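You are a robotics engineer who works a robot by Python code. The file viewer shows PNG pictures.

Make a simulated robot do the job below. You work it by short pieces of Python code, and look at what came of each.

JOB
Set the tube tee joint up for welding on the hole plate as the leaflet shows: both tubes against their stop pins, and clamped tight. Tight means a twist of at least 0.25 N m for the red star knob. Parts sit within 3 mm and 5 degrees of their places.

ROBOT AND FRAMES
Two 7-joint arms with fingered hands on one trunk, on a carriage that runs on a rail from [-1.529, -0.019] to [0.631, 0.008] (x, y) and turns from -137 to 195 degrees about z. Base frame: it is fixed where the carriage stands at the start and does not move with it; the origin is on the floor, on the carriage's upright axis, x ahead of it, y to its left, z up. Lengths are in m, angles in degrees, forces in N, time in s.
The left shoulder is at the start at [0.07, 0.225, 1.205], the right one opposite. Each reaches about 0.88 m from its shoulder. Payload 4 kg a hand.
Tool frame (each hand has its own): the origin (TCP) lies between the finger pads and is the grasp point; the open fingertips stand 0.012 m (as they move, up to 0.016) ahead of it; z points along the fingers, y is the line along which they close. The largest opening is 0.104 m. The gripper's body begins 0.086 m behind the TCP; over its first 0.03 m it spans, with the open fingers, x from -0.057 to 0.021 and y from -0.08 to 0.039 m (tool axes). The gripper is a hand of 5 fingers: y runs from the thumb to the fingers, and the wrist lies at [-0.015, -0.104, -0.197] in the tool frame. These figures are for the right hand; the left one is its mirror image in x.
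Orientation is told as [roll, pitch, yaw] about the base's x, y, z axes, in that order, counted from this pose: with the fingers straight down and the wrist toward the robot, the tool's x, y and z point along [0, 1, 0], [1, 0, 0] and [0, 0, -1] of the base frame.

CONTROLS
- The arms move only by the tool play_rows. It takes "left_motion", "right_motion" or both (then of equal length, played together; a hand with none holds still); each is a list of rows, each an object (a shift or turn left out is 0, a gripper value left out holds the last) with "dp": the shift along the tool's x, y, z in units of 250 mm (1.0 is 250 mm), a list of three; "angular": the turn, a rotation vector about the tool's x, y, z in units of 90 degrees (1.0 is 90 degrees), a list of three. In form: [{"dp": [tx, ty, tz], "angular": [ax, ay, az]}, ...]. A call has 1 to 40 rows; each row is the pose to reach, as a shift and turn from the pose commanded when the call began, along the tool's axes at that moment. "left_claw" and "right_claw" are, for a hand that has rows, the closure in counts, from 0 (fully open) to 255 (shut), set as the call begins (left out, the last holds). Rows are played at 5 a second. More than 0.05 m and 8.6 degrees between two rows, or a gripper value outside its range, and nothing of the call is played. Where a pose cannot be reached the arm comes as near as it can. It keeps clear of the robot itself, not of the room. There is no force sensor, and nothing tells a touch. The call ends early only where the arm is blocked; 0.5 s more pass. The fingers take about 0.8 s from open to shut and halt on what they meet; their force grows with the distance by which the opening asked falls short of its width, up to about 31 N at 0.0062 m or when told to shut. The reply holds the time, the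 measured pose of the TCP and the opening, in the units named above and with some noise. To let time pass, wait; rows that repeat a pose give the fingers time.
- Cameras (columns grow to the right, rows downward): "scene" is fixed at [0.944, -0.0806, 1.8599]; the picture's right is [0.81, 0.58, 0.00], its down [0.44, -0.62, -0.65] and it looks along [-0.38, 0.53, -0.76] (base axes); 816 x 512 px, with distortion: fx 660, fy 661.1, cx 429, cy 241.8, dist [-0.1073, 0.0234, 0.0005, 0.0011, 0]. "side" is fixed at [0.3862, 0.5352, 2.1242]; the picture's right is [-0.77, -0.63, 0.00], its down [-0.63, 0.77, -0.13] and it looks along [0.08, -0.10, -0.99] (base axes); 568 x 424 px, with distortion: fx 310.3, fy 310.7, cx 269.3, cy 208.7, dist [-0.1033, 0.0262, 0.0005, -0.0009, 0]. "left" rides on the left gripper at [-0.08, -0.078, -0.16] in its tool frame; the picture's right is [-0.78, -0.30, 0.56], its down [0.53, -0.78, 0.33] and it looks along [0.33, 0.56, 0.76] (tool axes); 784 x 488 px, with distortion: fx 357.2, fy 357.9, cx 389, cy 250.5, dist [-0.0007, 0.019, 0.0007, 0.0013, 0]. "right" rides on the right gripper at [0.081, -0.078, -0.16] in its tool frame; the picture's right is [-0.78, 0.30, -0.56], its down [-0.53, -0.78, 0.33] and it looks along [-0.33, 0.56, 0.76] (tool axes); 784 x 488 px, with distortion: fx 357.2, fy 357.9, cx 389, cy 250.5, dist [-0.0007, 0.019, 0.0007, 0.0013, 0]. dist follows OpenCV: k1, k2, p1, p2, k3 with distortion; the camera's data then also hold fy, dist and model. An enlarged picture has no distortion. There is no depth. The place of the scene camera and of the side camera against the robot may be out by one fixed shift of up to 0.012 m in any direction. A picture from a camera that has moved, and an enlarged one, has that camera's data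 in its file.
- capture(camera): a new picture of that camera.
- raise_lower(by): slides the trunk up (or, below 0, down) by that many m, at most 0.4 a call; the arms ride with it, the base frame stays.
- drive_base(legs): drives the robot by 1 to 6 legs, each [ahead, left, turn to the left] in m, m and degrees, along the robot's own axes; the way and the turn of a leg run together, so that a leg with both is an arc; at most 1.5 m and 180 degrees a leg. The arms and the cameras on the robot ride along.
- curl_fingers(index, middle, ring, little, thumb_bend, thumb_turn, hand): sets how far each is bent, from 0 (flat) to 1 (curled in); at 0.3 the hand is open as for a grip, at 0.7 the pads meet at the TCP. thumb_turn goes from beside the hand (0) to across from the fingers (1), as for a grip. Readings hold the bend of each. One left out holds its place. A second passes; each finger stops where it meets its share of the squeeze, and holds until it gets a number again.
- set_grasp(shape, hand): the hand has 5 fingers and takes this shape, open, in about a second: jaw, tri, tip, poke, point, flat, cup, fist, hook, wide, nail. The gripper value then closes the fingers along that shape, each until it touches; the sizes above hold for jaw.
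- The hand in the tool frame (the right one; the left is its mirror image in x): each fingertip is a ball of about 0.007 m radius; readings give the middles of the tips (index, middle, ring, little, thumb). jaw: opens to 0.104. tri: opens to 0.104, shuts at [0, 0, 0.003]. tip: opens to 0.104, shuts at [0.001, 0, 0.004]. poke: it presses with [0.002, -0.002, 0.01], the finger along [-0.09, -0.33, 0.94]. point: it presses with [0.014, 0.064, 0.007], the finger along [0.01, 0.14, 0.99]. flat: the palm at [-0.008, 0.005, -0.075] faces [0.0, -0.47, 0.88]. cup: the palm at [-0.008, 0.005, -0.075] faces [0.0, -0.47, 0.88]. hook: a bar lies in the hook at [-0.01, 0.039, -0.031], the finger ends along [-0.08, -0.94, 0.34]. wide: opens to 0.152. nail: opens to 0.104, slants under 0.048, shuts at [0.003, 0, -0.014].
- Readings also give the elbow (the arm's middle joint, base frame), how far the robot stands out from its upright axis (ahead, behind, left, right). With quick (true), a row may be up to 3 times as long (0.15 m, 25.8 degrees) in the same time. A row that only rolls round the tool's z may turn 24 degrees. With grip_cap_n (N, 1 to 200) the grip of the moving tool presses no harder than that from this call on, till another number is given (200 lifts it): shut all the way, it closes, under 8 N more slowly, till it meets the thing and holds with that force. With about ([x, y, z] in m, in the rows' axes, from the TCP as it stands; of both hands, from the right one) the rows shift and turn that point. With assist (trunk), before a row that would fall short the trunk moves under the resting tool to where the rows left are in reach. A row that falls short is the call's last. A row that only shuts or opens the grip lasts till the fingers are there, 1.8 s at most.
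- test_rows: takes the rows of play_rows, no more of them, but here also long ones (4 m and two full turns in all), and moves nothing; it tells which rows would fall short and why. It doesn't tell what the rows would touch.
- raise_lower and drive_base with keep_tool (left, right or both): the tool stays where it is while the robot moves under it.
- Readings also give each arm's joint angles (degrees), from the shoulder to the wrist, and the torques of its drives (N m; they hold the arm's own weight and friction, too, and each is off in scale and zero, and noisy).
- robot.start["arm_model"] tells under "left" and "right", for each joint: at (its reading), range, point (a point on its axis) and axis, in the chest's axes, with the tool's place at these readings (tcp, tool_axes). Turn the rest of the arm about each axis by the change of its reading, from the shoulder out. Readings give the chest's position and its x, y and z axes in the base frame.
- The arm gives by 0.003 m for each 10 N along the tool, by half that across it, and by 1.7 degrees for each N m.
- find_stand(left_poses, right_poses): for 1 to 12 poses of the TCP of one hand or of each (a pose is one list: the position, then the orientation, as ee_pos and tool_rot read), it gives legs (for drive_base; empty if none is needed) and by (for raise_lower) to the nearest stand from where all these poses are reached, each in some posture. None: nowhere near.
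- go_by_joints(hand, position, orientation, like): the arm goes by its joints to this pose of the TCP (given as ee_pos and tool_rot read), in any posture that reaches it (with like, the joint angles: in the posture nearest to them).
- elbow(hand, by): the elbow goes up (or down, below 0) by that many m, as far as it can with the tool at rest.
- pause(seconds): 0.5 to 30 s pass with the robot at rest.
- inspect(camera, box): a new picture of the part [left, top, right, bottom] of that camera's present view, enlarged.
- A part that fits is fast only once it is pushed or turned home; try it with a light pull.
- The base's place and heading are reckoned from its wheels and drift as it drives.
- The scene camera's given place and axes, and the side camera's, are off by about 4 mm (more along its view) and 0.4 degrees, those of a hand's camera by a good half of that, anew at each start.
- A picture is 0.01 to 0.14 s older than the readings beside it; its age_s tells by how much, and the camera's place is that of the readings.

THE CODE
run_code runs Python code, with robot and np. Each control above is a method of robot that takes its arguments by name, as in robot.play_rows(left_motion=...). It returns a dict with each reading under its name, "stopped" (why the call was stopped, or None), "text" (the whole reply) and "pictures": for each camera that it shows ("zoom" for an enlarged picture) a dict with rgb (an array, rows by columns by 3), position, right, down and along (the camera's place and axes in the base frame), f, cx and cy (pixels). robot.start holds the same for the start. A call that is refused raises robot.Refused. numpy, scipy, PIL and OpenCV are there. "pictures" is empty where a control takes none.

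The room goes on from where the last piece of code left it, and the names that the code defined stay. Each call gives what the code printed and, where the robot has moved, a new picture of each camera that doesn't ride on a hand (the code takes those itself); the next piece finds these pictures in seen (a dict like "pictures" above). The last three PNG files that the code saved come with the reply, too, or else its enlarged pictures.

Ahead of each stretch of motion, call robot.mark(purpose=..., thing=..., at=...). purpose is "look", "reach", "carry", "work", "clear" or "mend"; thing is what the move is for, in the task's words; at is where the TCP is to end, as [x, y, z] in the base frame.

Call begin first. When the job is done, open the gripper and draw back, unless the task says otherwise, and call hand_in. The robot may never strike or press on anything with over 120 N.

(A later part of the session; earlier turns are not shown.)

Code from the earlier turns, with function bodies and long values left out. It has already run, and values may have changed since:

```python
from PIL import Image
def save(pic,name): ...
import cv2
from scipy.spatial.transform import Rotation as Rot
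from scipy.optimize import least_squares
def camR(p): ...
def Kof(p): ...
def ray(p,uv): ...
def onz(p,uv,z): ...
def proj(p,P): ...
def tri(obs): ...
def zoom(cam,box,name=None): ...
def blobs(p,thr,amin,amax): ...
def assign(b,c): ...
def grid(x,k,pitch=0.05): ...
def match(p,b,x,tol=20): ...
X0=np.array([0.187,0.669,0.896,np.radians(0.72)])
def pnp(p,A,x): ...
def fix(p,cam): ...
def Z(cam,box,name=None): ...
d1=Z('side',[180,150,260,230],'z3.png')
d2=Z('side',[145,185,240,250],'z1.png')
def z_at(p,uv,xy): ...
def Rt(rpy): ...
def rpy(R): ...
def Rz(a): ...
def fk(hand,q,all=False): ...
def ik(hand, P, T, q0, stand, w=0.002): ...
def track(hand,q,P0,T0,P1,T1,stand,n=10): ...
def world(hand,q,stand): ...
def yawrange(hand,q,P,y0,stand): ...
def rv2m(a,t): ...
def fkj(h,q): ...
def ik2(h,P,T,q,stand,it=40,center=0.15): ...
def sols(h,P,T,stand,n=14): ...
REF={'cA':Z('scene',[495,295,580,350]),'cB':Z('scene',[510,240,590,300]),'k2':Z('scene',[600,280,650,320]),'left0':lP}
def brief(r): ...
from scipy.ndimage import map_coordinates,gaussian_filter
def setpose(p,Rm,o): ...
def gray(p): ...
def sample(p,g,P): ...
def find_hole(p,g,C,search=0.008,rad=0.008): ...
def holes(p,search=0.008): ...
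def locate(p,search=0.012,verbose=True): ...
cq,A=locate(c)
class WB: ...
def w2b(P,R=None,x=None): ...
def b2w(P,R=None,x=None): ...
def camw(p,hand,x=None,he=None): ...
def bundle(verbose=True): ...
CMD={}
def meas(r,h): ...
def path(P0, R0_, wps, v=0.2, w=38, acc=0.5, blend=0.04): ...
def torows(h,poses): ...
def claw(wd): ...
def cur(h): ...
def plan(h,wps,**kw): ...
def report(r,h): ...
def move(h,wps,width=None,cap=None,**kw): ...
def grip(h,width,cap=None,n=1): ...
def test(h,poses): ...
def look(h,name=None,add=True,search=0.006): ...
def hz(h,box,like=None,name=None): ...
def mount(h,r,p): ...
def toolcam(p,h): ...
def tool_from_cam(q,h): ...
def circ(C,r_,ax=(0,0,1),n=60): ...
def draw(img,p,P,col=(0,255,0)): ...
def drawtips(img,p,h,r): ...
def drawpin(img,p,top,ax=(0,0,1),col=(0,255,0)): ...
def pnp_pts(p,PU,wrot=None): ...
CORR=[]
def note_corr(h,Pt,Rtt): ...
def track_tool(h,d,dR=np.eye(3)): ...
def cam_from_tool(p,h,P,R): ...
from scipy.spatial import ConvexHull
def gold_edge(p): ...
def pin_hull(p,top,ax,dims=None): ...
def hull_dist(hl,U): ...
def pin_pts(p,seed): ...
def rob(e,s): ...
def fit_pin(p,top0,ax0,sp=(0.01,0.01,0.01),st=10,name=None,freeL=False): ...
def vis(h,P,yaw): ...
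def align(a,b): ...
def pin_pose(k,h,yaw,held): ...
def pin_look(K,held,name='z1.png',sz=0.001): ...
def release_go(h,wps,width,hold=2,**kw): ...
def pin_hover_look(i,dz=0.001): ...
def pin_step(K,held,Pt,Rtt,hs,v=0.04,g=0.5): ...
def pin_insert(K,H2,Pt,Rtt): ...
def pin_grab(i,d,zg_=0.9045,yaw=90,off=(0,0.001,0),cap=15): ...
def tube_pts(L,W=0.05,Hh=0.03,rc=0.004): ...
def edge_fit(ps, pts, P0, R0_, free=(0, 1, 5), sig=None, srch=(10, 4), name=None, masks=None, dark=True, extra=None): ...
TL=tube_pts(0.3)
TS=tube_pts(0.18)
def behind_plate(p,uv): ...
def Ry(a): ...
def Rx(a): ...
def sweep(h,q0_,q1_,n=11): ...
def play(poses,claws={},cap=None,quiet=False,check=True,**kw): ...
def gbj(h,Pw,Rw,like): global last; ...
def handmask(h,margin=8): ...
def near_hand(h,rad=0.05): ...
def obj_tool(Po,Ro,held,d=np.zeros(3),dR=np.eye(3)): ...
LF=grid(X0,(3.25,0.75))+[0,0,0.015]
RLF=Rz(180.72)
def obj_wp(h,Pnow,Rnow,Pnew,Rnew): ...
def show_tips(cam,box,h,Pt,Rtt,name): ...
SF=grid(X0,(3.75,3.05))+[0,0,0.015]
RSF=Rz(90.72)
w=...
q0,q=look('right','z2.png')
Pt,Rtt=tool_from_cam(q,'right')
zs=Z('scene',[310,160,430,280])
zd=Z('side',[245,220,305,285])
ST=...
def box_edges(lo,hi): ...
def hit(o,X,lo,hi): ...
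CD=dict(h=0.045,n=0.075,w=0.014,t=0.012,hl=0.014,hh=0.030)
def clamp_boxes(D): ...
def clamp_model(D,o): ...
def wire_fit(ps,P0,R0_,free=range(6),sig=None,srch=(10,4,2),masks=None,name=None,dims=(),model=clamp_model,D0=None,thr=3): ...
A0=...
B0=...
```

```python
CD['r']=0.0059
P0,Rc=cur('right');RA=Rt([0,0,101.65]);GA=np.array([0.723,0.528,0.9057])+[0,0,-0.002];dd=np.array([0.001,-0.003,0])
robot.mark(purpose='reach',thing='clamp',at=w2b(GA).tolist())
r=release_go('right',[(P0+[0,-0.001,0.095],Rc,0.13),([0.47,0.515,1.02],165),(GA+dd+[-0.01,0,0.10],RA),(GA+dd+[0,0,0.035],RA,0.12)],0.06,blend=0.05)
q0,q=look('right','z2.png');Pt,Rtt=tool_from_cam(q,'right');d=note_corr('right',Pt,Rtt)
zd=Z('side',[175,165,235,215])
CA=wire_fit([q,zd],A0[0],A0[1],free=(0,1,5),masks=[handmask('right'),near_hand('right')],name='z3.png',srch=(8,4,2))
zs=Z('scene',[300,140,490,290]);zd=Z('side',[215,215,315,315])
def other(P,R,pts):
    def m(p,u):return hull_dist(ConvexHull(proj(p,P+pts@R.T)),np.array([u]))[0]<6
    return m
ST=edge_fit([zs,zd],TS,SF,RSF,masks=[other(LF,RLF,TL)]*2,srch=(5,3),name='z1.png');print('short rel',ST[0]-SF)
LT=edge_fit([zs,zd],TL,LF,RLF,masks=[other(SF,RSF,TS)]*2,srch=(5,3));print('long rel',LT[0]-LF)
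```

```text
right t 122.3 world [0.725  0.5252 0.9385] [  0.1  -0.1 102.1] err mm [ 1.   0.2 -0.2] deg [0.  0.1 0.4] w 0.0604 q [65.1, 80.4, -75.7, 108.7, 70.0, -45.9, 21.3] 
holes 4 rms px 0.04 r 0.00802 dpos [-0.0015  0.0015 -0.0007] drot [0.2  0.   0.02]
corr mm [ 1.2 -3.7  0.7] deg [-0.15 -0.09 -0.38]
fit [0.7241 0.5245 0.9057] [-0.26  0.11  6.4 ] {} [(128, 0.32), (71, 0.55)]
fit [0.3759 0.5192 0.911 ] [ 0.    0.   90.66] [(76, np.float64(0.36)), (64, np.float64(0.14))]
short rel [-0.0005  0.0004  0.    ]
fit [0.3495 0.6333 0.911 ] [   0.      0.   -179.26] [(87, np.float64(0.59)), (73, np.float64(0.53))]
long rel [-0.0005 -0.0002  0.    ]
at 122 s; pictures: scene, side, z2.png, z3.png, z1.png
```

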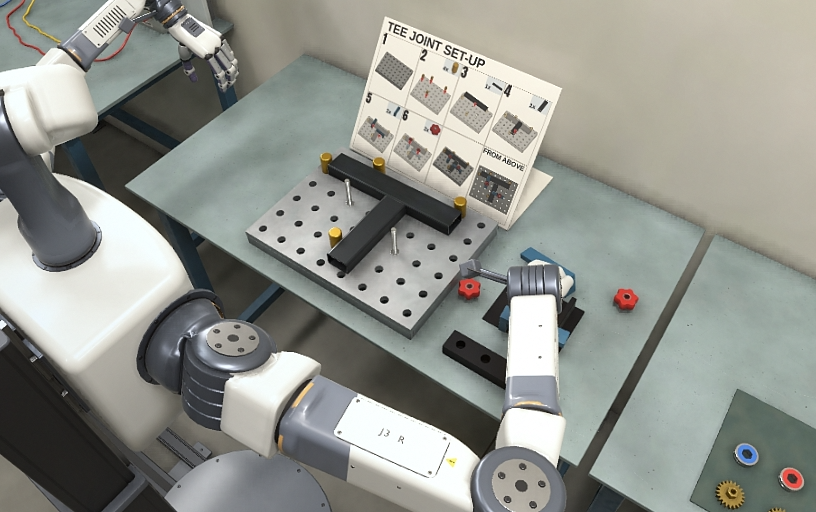

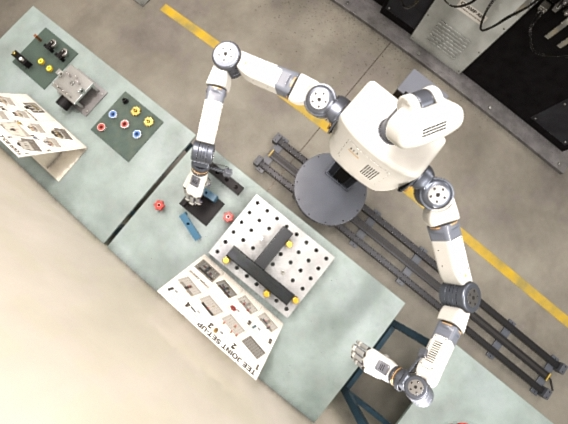

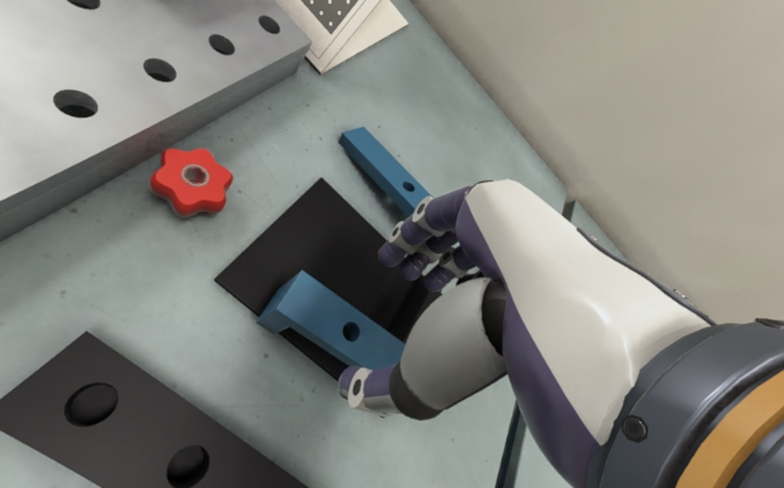

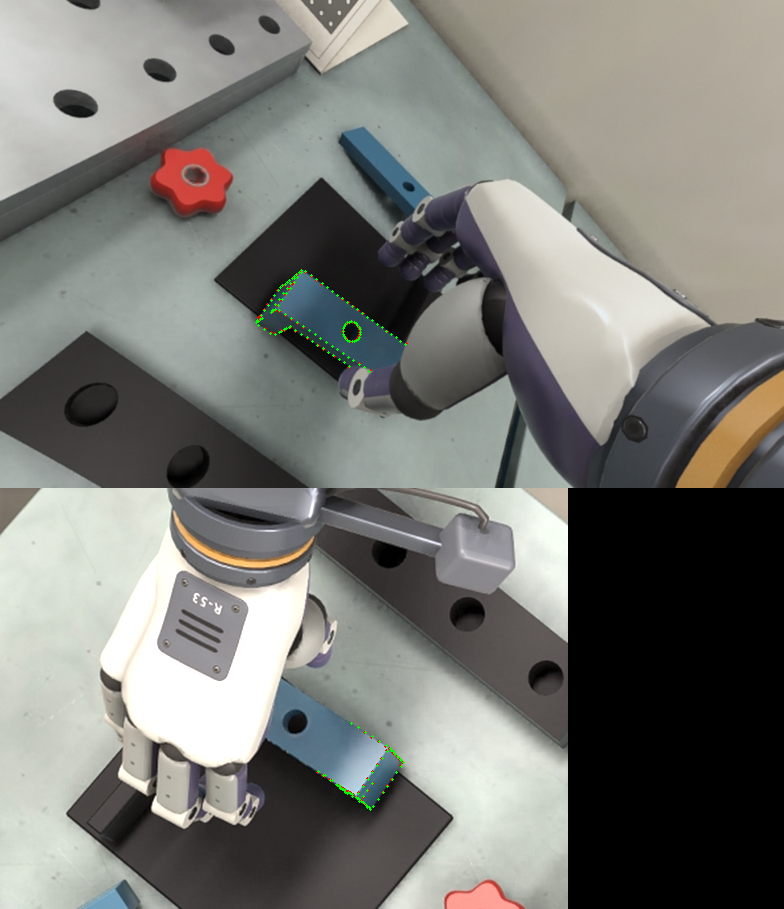

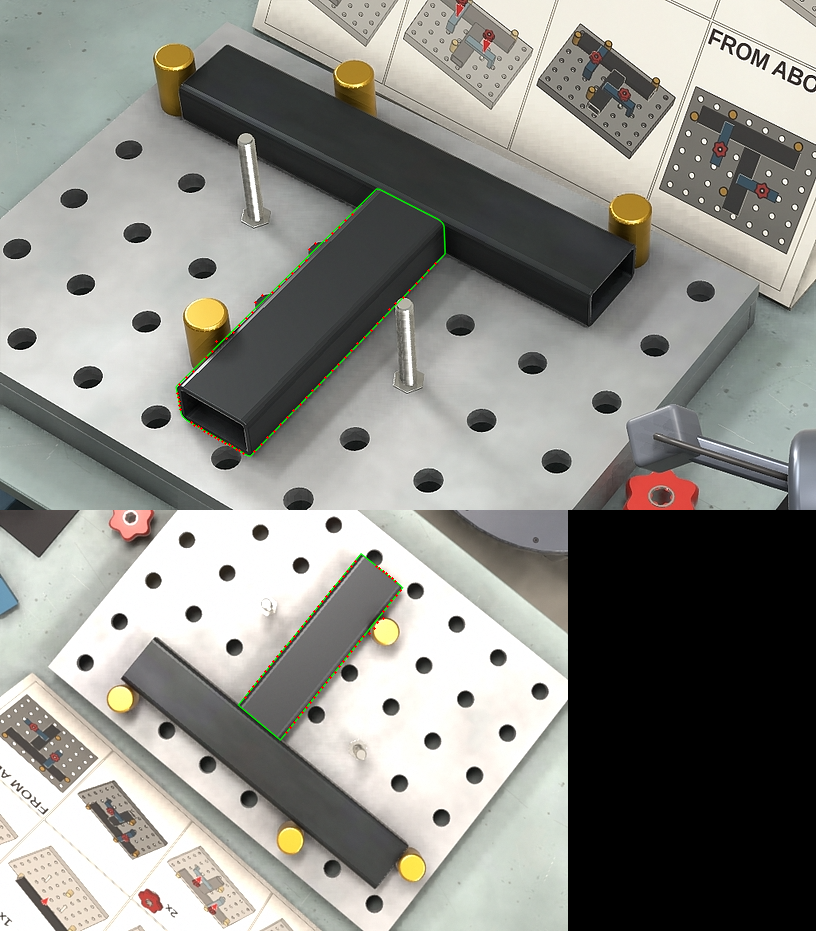

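```python
dR=CORR[-1][4];RA=Rt([0,0,96.4]);GA=CA[0]+[0,0,-0.002]-RA@[0.001,0.0,0]
r=move('right',[(GA+d+[0,0,0.02],dR@RA,0.08),(GA+d,dR@RA,0.06)],width=0.046,blend=0.008)
if np.linalg.norm(meas(r,'right')[0]-CMD['right'][0])<0.0035:
    r=grip('right',0.0,cap=25);print(r['right_fingertips'])
q0,q=look('right','z2.png');Pm,Rm_=track_tool('right',d,dR)
zg=hz('right',[260,215,460,395])
mR=handmask('right',4)
Hc=wire_fit([toolcam(zg,'right')],Rm_.T@(CA[0]-Pm),Rm_.T@CA[1],sig=[5,5,1,1,1,5],masks=[mR],name='z1.png',srch=(14,6,3))
```

```text
right t 123.5 world [0.7263 0.5187 0.9053] [ 0.1  0.5 96.1] err mm [ 0.  -2.2  0.9] deg [-0.3  0.1  0.1] w 0.0458 q [61.3, 79.6, -77.2, 109.4, 59.9, -44.3, 33.6] 
right t 125.3 world [0.7259 0.5192 0.9045] [ 0.1  0.5 96.1] err mm [-0.4 -1.7  0.1] deg [-0.3  0.1  0.1] w 0.0198 q [61.3, 79.6, -77.2, 109.4, 60.0, -44.2, 33.5] 
[[0.0072, 0.0175, 0.0038], [-0.0111, 0.0188, 0.0037], [-0.0265, 0.0166, -0.0004], [-0.0421, 0.0142, -0.0122], [0.0007, -0.0193, 0.0032]]
too few holes 0
fit [ 0.0011  0.0017 -0.0008] [ 179.87   -0.02 -177.06] {} [(122, 0.48)]
at 125 s; pictures: scene, side, z2.png, z1.png
```

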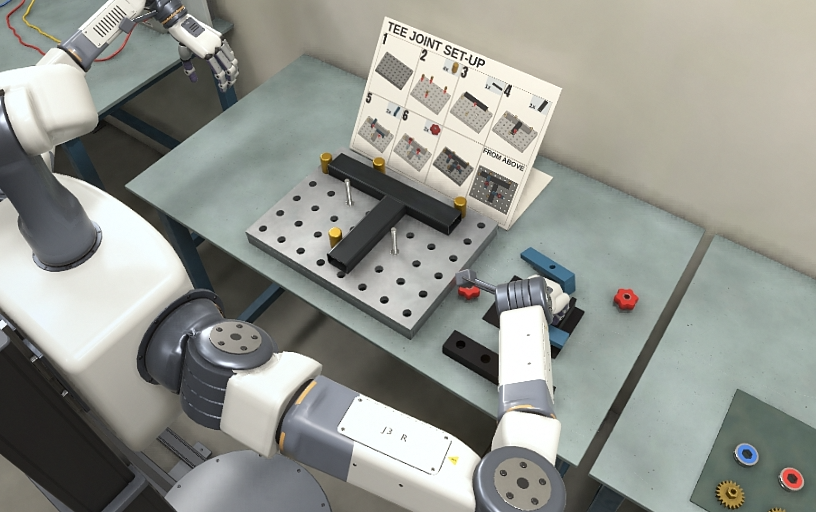

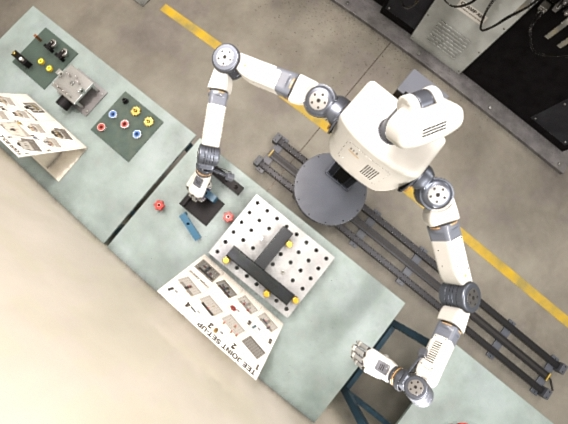

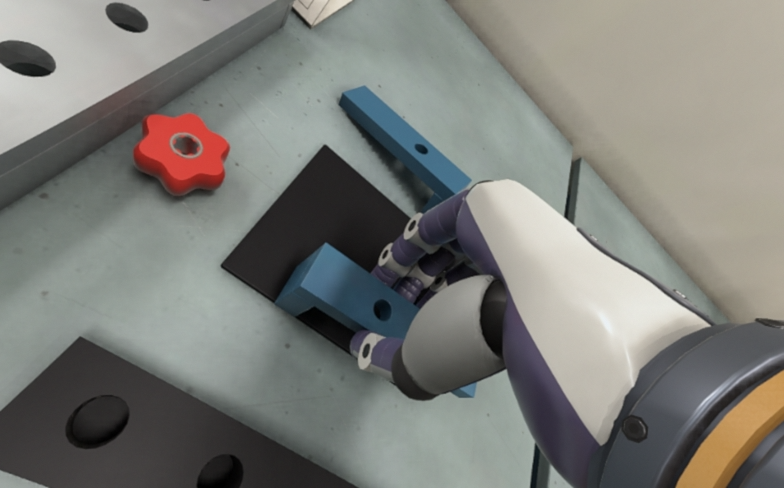

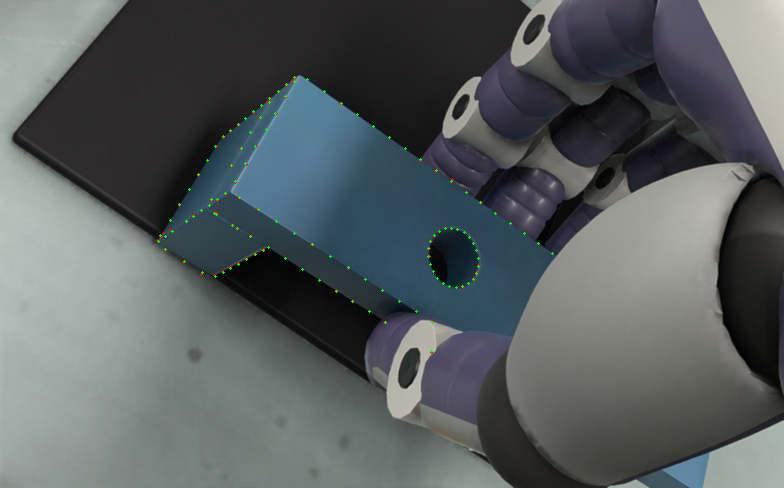

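```python
S1=grid(X0,(2,2));RC1=Rz(90.72);P,R=cur('right');dd=np.array([-0.001,-0.002,0.0])
robot.mark(purpose='carry',thing='clamp',at=w2b(S1+[0,0,0.041]).tolist())
w=[(P+[0,0,0.03],R,0.1),(P+[-0.005,0,0.13],R),obj_tool(S1+[0.03,-0.003,0.135],RC1,Hc,dd),(*obj_tool(S1+[0,0,0.086],RC1,Hc,dd),0.08)]
r=move('right',w,v=0.19,acc=0.4,blend=0.04);print(r['right_fingertips'])
def clamp_look(S,Hc,sig=[5,5,2,3,3,5],srch=(14,6,3),sbox=None):
    q0,q=look('right','z2.png');Pt,Rtt=tool_from_cam(q,'right');d=note_corr('right',Pt,Rtt)
    zg=hz('right',[260,215,500,415],q)
    ps=[zg];ms=[mR]
    C=wire_fit(ps,Pt+Rtt@Hc[0],Rtt@Hc[1],sig=sig,masks=ms,name='z1.png',srch=srch)
    Hn=(Rtt.T@(C[0]-Pt),Rtt.T@C[1]);print('in tool',Hn[0],'hole bottom - stud mm',((C[0]-C[1][:,2]*0.012-S-[0,0,0.065])*1e3).round(1))
    if sbox:
        z=Z('scene',sbox);img=z['rgb'].copy()
        for lo,hi in clamp_boxes(CD):
            for a,b in box_edges(lo,hi):draw(img,z,[C[0]+C[1]@a,C[0]+C[1]@b])
        draw(img,z,circ(S+[0,0,0.065],0.005),(255,0,0));Image.fromarray(img).save('z3.png')
    return C,Hn
C,Hc=clamp_look(S1,Hc,sbox=[300,130,400,220])
```

```text
right t 130.3 world [0.2884 0.5678 0.9807] [  -0.    -0.3 -176.2] err mm [-0.5 -1.7 -0.6] deg [-0.   0.2  0.1] w 0.0187 q [75.7, 17.1, -73.3, 76.4, 97.1, -69.3, -41.4] 
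[[0.0044, 0.0178, 0.0044], [-0.0111, 0.0188, 0.0037], [-0.0265, 0.0166, -0.0004], [-0.0421, 0.0142, -0.0122], [-0.0002, -0.0189, 0.0029]]
holes 11 rms px 0.04 r 0.00799 dpos [ 0.0005  0.0017 -0.0002] drot [ 0.38 -0.48 -0.07]
corr mm [-1.2 -2.3  0.7] deg [-0.47  0.25 -0.16]
fit [0.2878 0.5715 0.9799] [ 0.08 -1.46 91.39] {} [(126, 0.49)]
in tool [0.0002 0.0023 0.0006] hole bottom - stud mm [-0.5  1.5  6.9]
at 130 s; pictures: scene, side, z2.png, z1.png, z3.png
```

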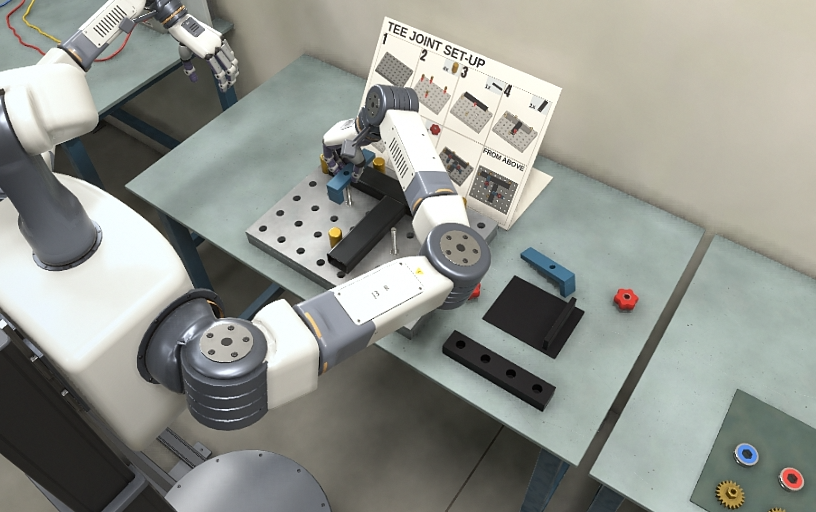

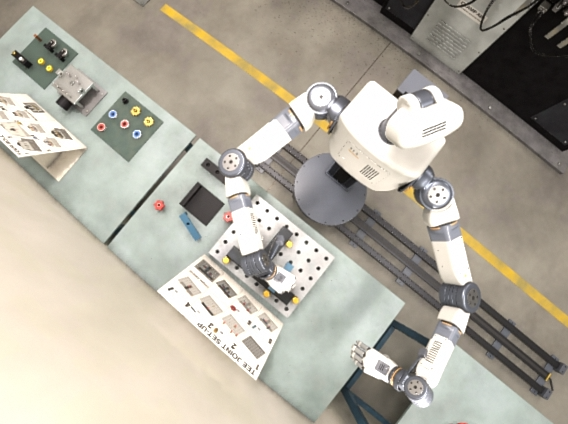

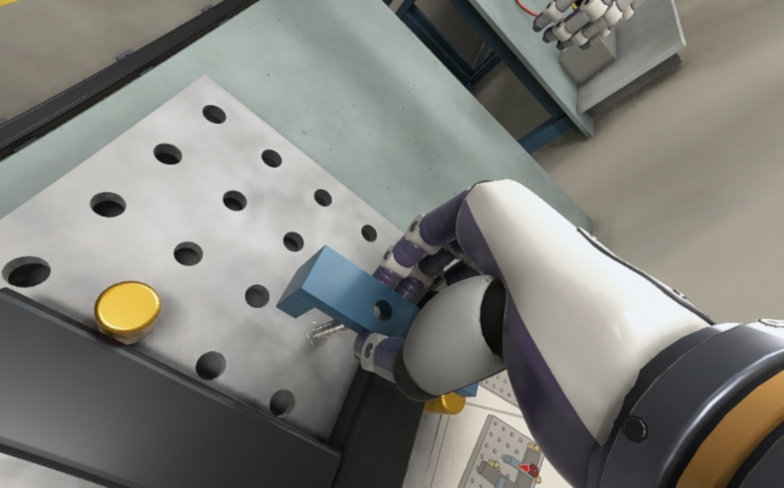

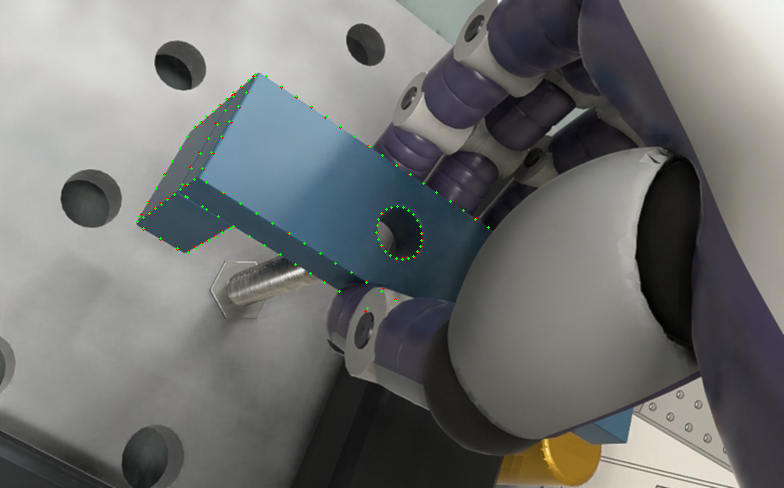

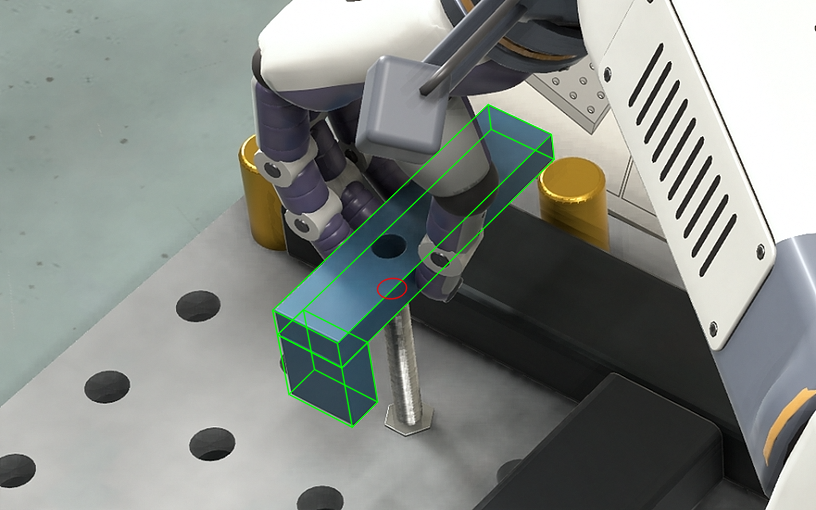

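```python
q0,q=look('right',add=False);zg=hz('right',[260,215,500,415],q);zs=Z('scene',[315,145,395,215])
C=wire_fit([zg,zs],*C,sig=[5,5,2,3,3,5],masks=[mR,lambda p,u:330<u[0]<560 and 60<u[1]<330 and not (330<u[0]<420 and u[1]>200)],srch=(5,2),name='z1.png');print(C[0]-C[1][:,2]*0.012-S1)
w=[(*obj_wp('right',*C,S1+[0,0,0.0795],RC1),0.02),(*obj_wp('right',*C,S1+[0,0,0.069],RC1),0.02)]
r=move('right',w,acc=0.2,blend=0.001)
C,Hc2=clamp_look(S1,Hc,sbox=[300,130,400,220])
```

```text
holes 11 rms px 0.04 r 0.00799 dpos [ 0.0005  0.0017 -0.0002] drot [ 0.38 -0.48 -0.07]
fit [0.2879 0.5715 0.9801] [ 0.07 -1.31 91.35] {} [(126, 0.45), (118, 0.44)]
[-0.0003  0.0015  0.0721]
right t 131.6 world [0.2895 0.5671 0.9665] [   1.5   -0.1 -176.9] err mm [ 0.3 -1.2  0.3] deg [-0.2 -0.   0. ] w 0.0188 q [74.5, 16.6, -73.6, 75.2, 97.0, -69.2, -41.5] 
holes 11 rms px 0.04 r 0.008 dpos [0.0012 0.0015 0.0023] drot [ 0.48 -0.36  0.03]
corr mm [-0.9 -1.9 -1.2] deg [-0.35  0.46 -0.21]
fit [0.2877 0.5701 0.9666] [-0.15  0.19 91.15] {} [(126, 0.41)]
in tool [-0.0001  0.0023  0.0007] hole bottom - stud mm [-0.5 -0.2 -6.4]
at 132 s; pictures: scene, side, z2.png, z1.png, z3.png
```

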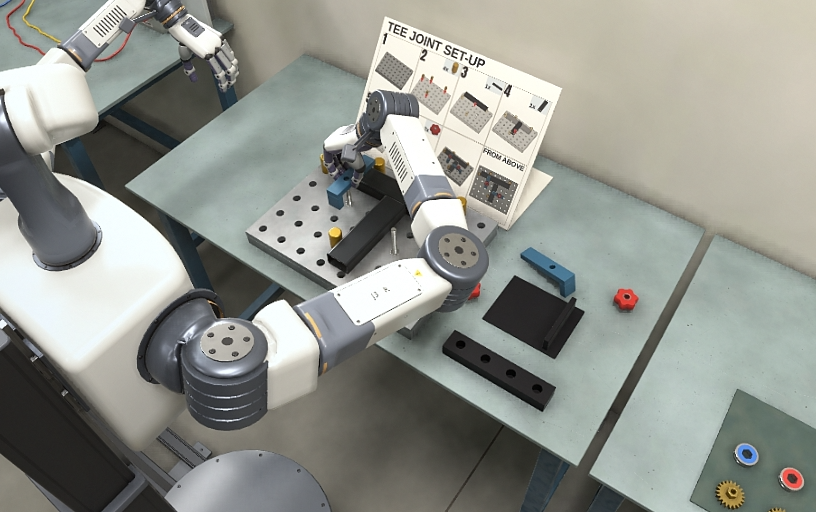

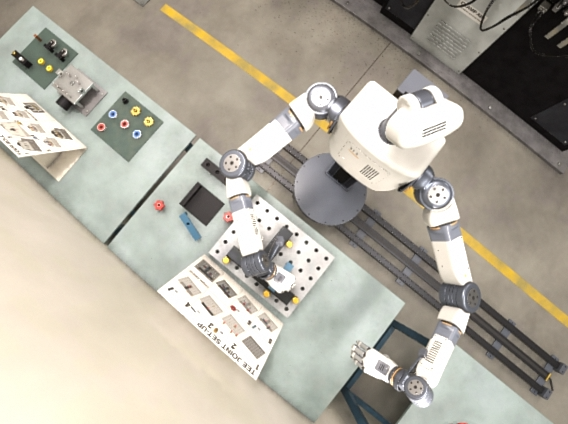

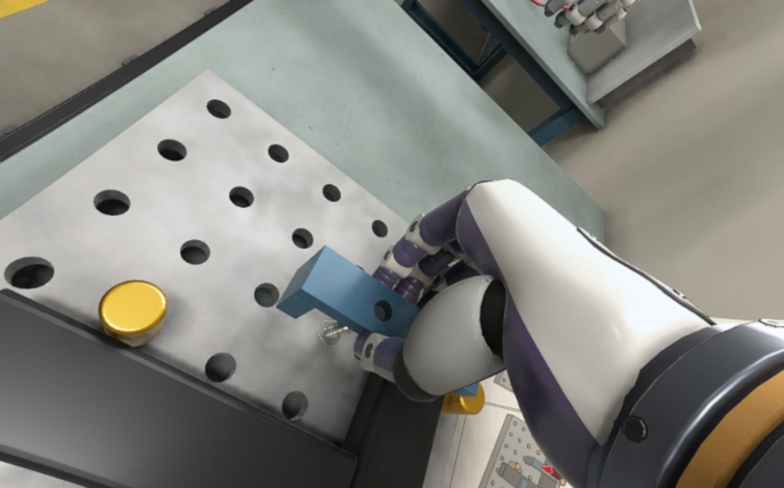

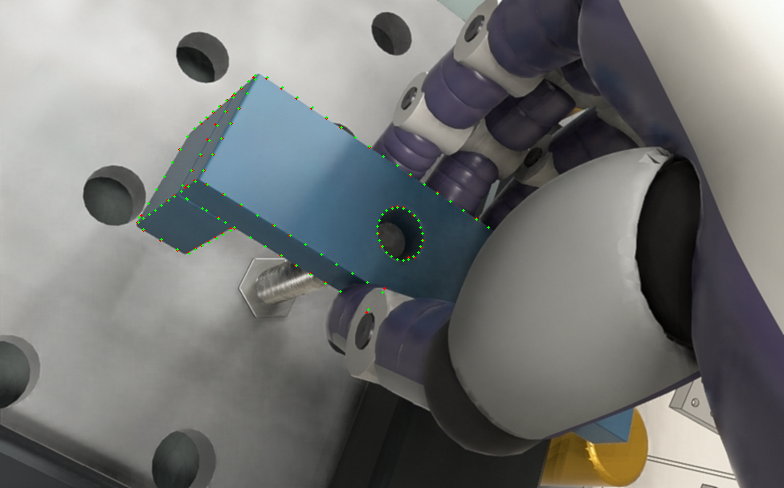

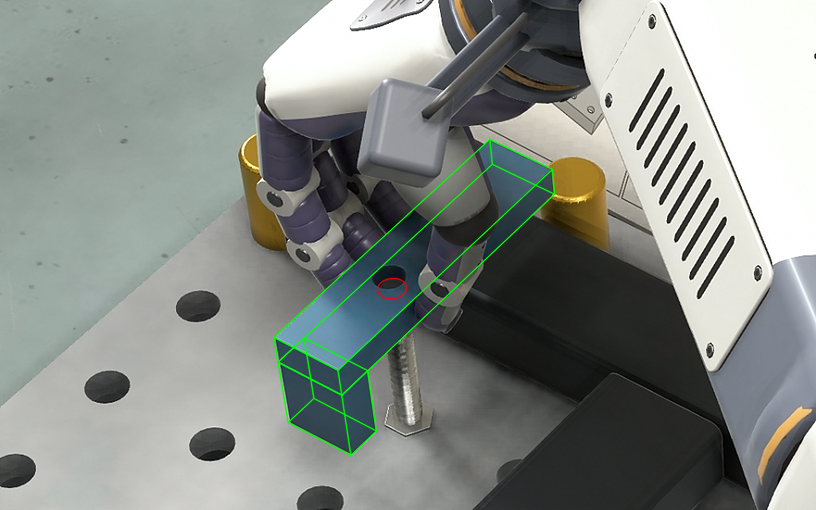

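```python
r=move('right',[(*obj_wp('right',*C,S1+[0,0,0.0425],RC1),0.04)],acc=0.2)
C,Hc2=clamp_look(S1,Hc2,sbox=[300,130,400,220])
```

```text
right t 133.0 world [0.2889 0.5658 0.9387] [   1.2   -0.4 -177.3] err mm [-0.8 -2.5  0.6] deg [-0.1  0.1  0.1] w 0.0187 q [71.7, 16.8, -74.2, 75.0, 95.2, -66.8, -42.7] 
holes 9 rms px 0.03 r 0.008 dpos [-0.0005  0.002   0.0016] drot [ 0.22 -0.53 -0.12]
corr mm [-0.8 -1.3 -0. ] deg [-0.24  0.47 -0.11]
fit [0.2882 0.57   0.9368] [ 0.15  0.43 90.97] {} [(121, 0.44)]
in tool [-0.0004  0.0022  0.0013] hole bottom - stud mm [ -0.1  -0.4 -36.2]
at 133 s; pictures: scene, side, z2.png, z1.png, z3.png
```

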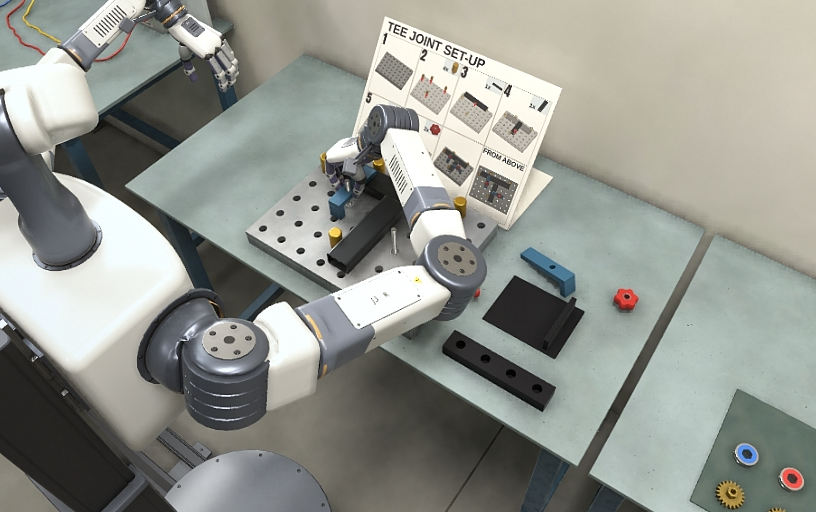

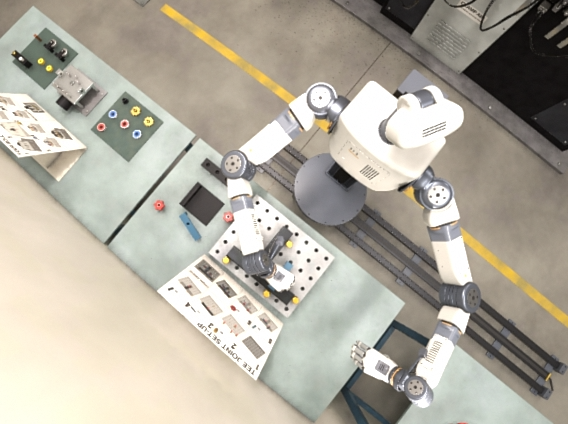

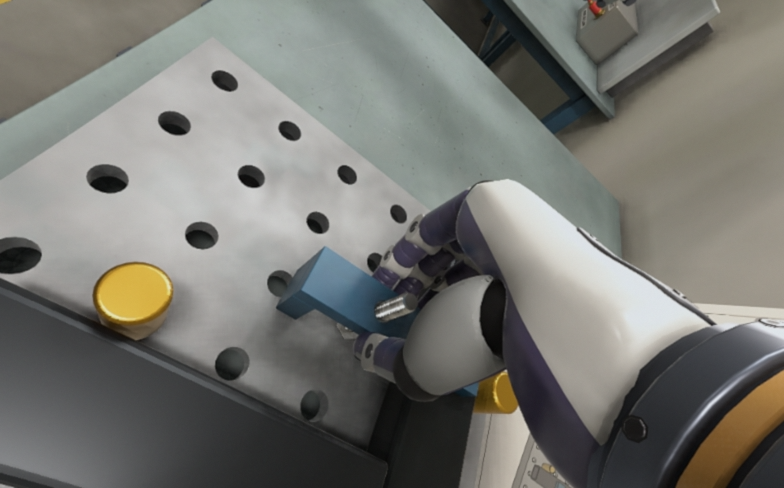

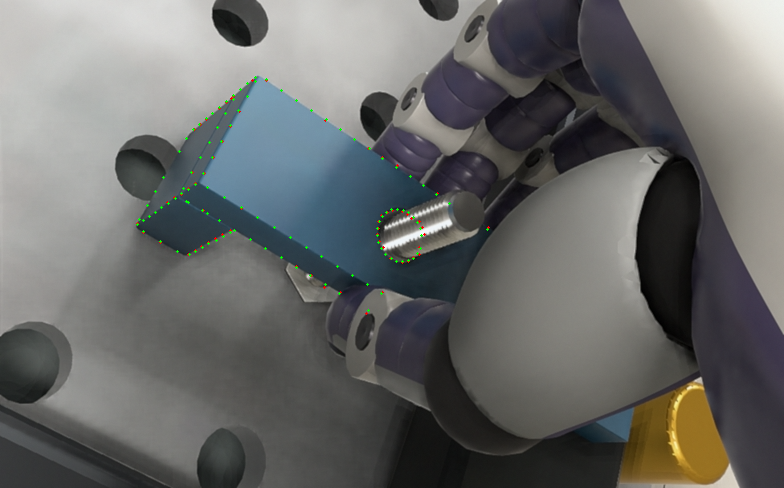

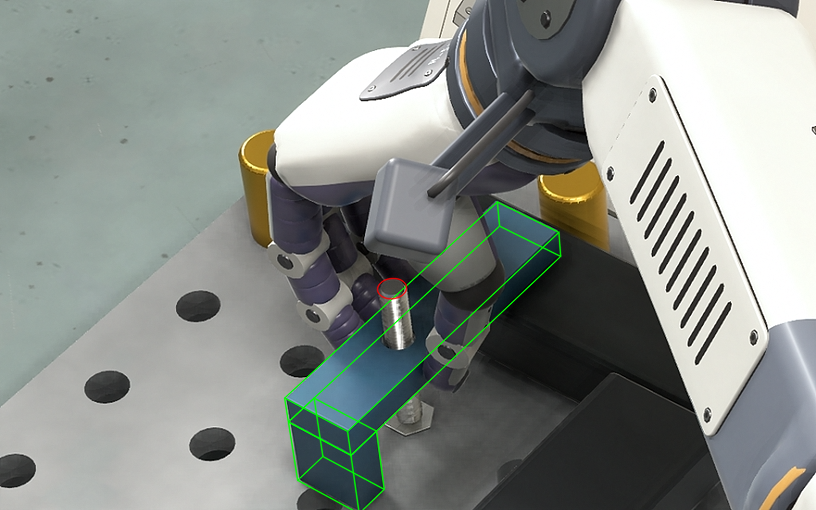

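```python
P0,Rc=cur('right');RB=B0[1]@np.diag([1,-1,-1.]);GB=B0[0]-RB@[-0.004,0,-0.0015];dd=np.array([0.001,-0.003,0]);print(rpy(RB))
robot.mark(purpose='reach',thing='clamp',at=w2b(GB).tolist())
r=release_go('right',[(P0+[0,0,0.075],Rc,0.13),([0.40,0.59,1.02],150),(GB+dd+[-0.03,0,0.12],RB),(GB+dd-RB[:,2]*0.035,RB,0.12)],0.046,blend=0.05,w=42)
q0,q=look('right','z2.png')
if q is not None:Pt,Rtt=tool_from_cam(q,'right');d=note_corr('right',Pt,Rtt)
P,R=cur('right');zg=hz('right',[230,220,470,420]);zt=cam_from_tool(zg,'right',P,R)
Bm=wire_fit([zt],B0[0]+dd,B0[1],sig=[8,8,2,0.5,0.5,0.5],masks=[mR],name='z1.png',srch=(14,6,3));print('seen-true',Bm[0]-B0[0])
zs=Z('scene',[315,155,395,225]);zd=Z('side',[262,252,312,302])
C1=wire_fit([zs,zd],S1+[0,0,0.042],RC1,srch=(5,2),name='z3.png');print(C1[0]-S1)
```

```text
[-15.6343  -0.1429  72.3834]
right t 139.5 world [0.6891 0.6658 0.9232] [-15.4   0.2  72.3] err mm [-0.1 -1.4  0.3] deg [-0.2  0.3 -0.1] w 0.0466 q [75.9, 46.3, -84.3, 83.0, 41.5, -74.6, 55.7] 
too few holes 0
fit [0.7037 0.6625 0.8911] [  0.16  16.54 161.9 ] {} [(103, 0.31)]
seen-true [ 0.0031 -0.0039 -0.0006]
fit [0.2885 0.5699 0.9369] [ 0.28  0.31 91.55] {} [(175, 0.47), (177, 0.43)]
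[ 0.0002 -0.0003  0.0409]
at 139 s; pictures: scene, side, z2.png, z1.png, z3.png
```

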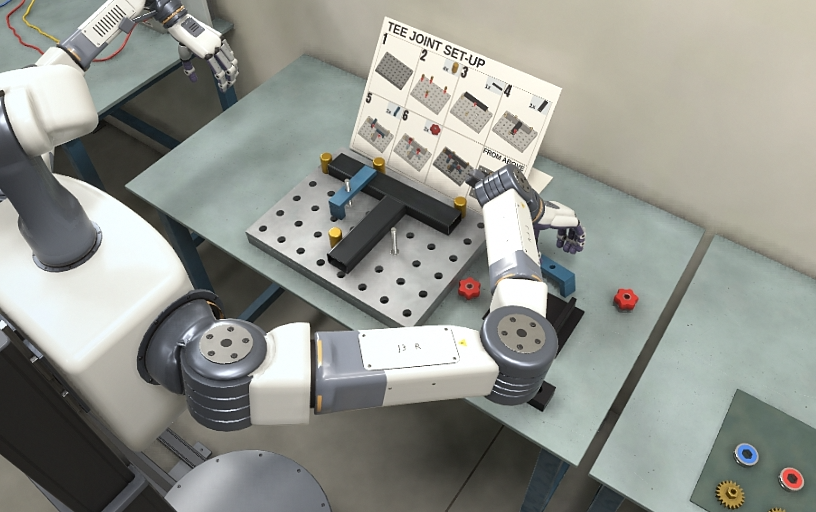

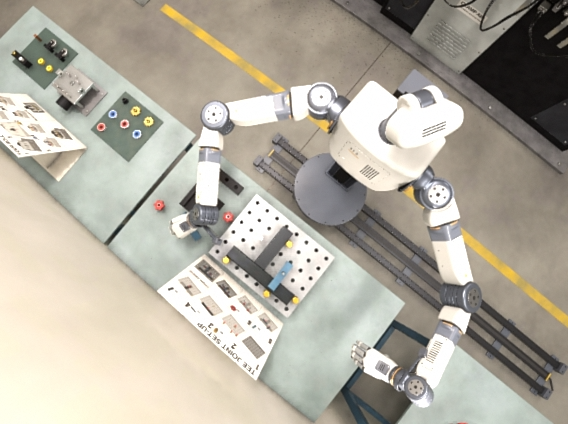

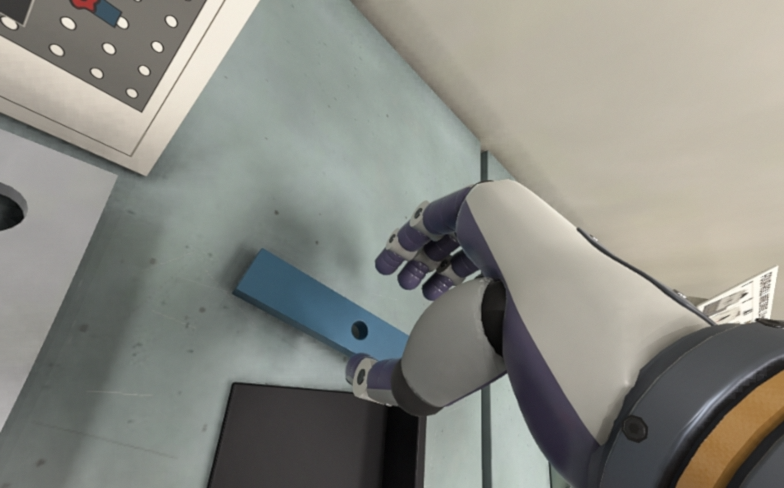

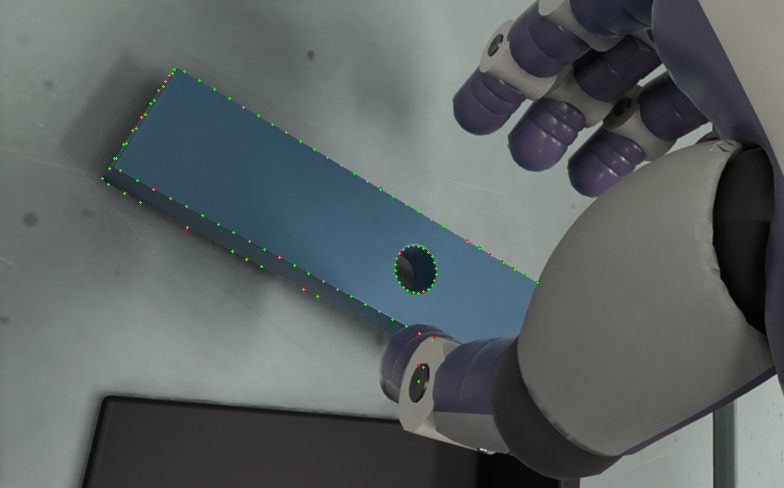

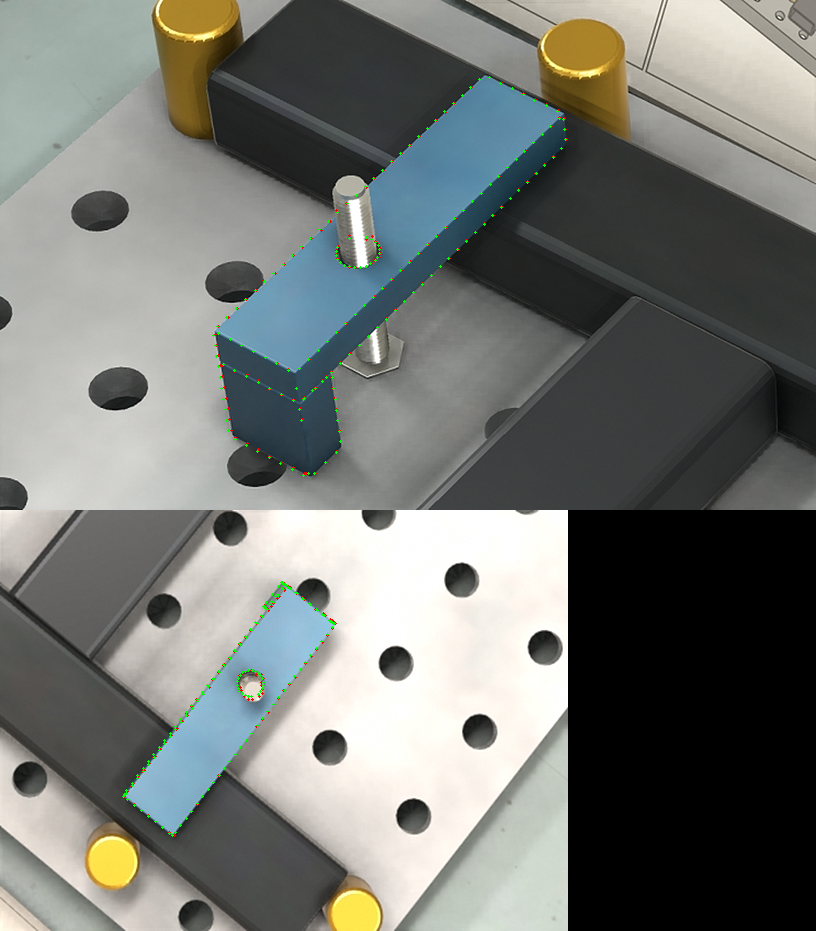

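```python
GB2=Bm[0]-RB@[-0.004,0.001,-0.0015]
r=move('right',[(GB2-RB[:,2]*0.02,RB,0.08),(GB2,RB,0.06)],blend=0.008)
if np.linalg.norm(meas(r,'right')[0]-CMD['right'][0])<0.0035:
    r=grip('right',0.0,cap=25);print(r['right_fingertips'])
q0,q=look('right','z2.png');Pm,Rm_=cur('right')
zg=hz('right',[230,215,480,405])
Hc=wire_fit([toolcam(zg,'right')],Rm_.T@(Bm[0]-Pm),Rm_.T@B0[1],sig=[5,5,1,1,1,5],masks=[mR],name='z1.png',srch=(14,6,3))
```

```text
right t 140.7 world [0.7    0.661  0.8884] [-15.4   0.2  72.3] err mm [-0.1 -1.6 -0.2] deg [-0.2  0.3 -0.1] w 0.0466 q [72.3, 47.0, -84.8, 82.0, 39.1, -70.9, 57.1] 
right t 142.4 world [0.6999 0.6608 0.8883] [-15.5   0.1  72.6] err mm [-0.2 -1.8 -0.3] deg [-0.2  0.2  0.2] w 0.0208 q [72.3, 47.0, -84.8, 82.1, 39.1, -70.8, 57.0] 
[[0.005, 0.0181, 0.0039], [-0.0109, 0.017, 0.0043], [-0.0262, 0.017, 0.0003], [-0.0415, 0.0144, -0.0128], [0.0023, -0.019, 0.0037]]
too few holes 0
fit [-0.0033  0.0011 -0.0028] [-179.29   -0.99    2.72] {} [(103, 0.49)]
at 142 s; pictures: scene, side, z2.png, z1.png
```

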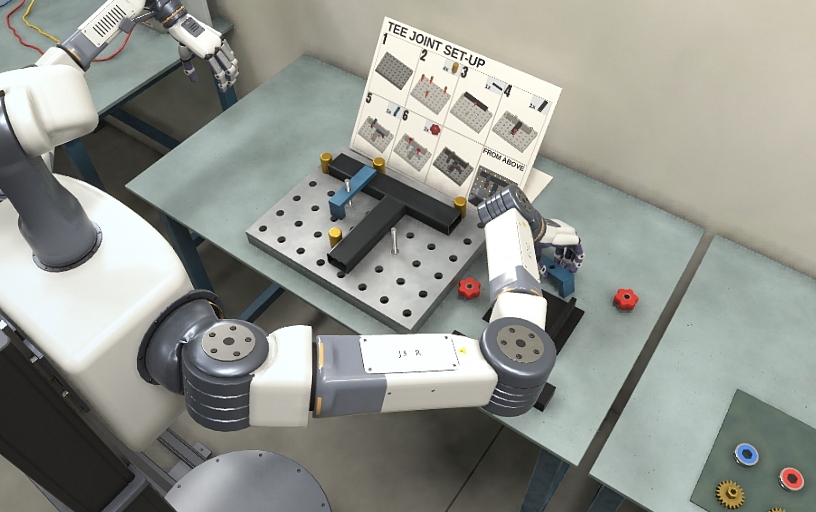

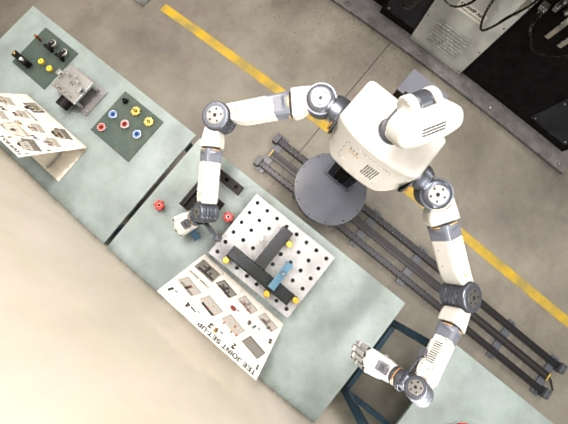

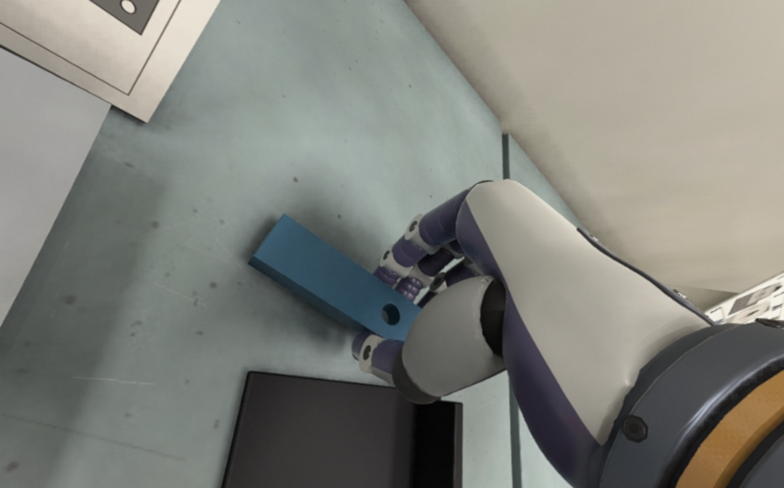

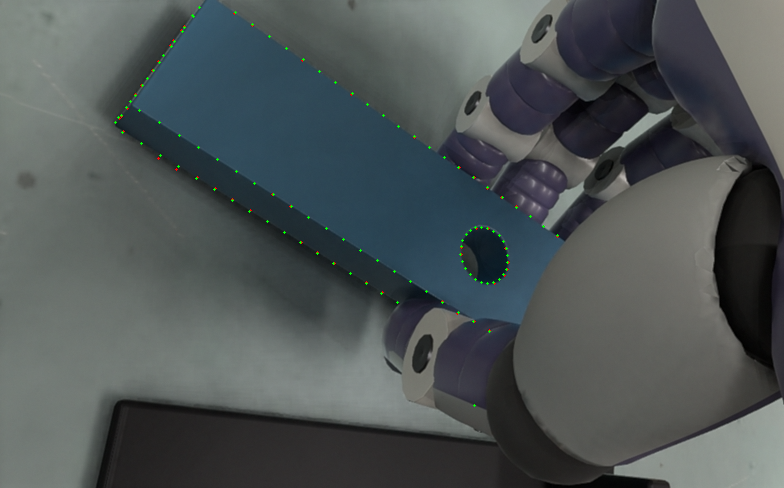

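```python
S2_=grid(X0,(5,3));RC2=Rz(180.72);P,R=cur('right');dd=np.array([0.0,-0.0025,0.0005])
robot.mark(purpose='carry',thing='clamp',at=w2b(S2_+[0,0,0.040]).tolist())
w=[(P+[0,0,0.03],R,0.1),obj_tool(np.array([0.695,0.655,1.025]),Rz(166)@Ry(4),Hc),obj_tool(S2_+[0.015,0.008,0.135],RC2,Hc,dd),(*obj_tool(S2_+[0,0,0.086],RC2,Hc,dd),0.08)]
r=move('right',w,v=0.19,acc=0.4,blend=0.04);print(r['right_fingertips'])
def clamp_look(S,Hc,sig=[5,5,2,3,3,5],srch=(14,6,3),sbox=None):
    q0,q=look('right','z2.png');Pt,Rtt=tool_from_cam(q,'right');d=note_corr('right',Pt,Rtt)
    zg=hz('right',[225,200,485,400],q)
    C=wire_fit([zg],Pt+Rtt@Hc[0],Rtt@Hc[1],sig=sig,masks=[mR],name='z1.png',srch=srch)
    Hn=(Rtt.T@(C[0]-Pt),Rtt.T@C[1]);print('in tool',Hn[0],'hole bottom - stud mm',((C[0]-C[1][:,2]*0.012-S-[0,0,0.065])*1e3).round(1))
    ims=[]
    for cam,bx in sbox:
        z=Z(cam,bx);img=z['rgb'].copy()
        for lo,hi in clamp_boxes(CD):
            for a,b in box_edges(lo,hi):draw(img,z,[C[0]+C[1]@a,C[0]+C[1]@b])
        draw(img,z,circ(S+[0,0,0.065],0.005),(255,0,0));ims.append(np.pad(img,((0,0),(0,816-img.shape[1]),(0,0))))
    Image.fromarray(np.concatenate(ims)).save('z3.png')
    return C,Hn
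BX=[('scene',[345,170,445,260]),('side',[235,215,290,265])]
C,Hc=clamp_look(S2_,Hc,sbox=BX)
```

```text
right t 145.9 world [0.4348 0.5169 0.9796] [ 0.9 -0.4 93.4] err mm [-0.8 -1.5 -0.1] deg [-0.3 -0.1 -0.1] w 0.0202 q [76.2, 40.9, -81.3, 122.1, 44.5, -84.7, 75.9] 
[[0.0071, 0.0183, 0.0038], [-0.0109, 0.017, 0.0043], [-0.0262, 0.017, 0.0003], [-0.0417, 0.0134, -0.0122], [0.0023, -0.019, 0.0037]]
holes 9 rms px 0.17 r 0.00802 dpos [-0.0014  0.0022  0.0001] drot [ 0.02 -0.02  0.04]
corr mm [ 2.7 -0.7  0.9] deg [ 0.33  0.09 -0.03]
fit [0.4357 0.5207 0.9808] [ -0.24   2.35 179.59] {} [(99, 0.36)]
in tool [-0.0029  0.0015 -0.002 ] hole bottom - stud mm [-2.7 -1.4  7.8]
at 146 s; pictures: scene, side, z2.png, z1.png, z3.png
```

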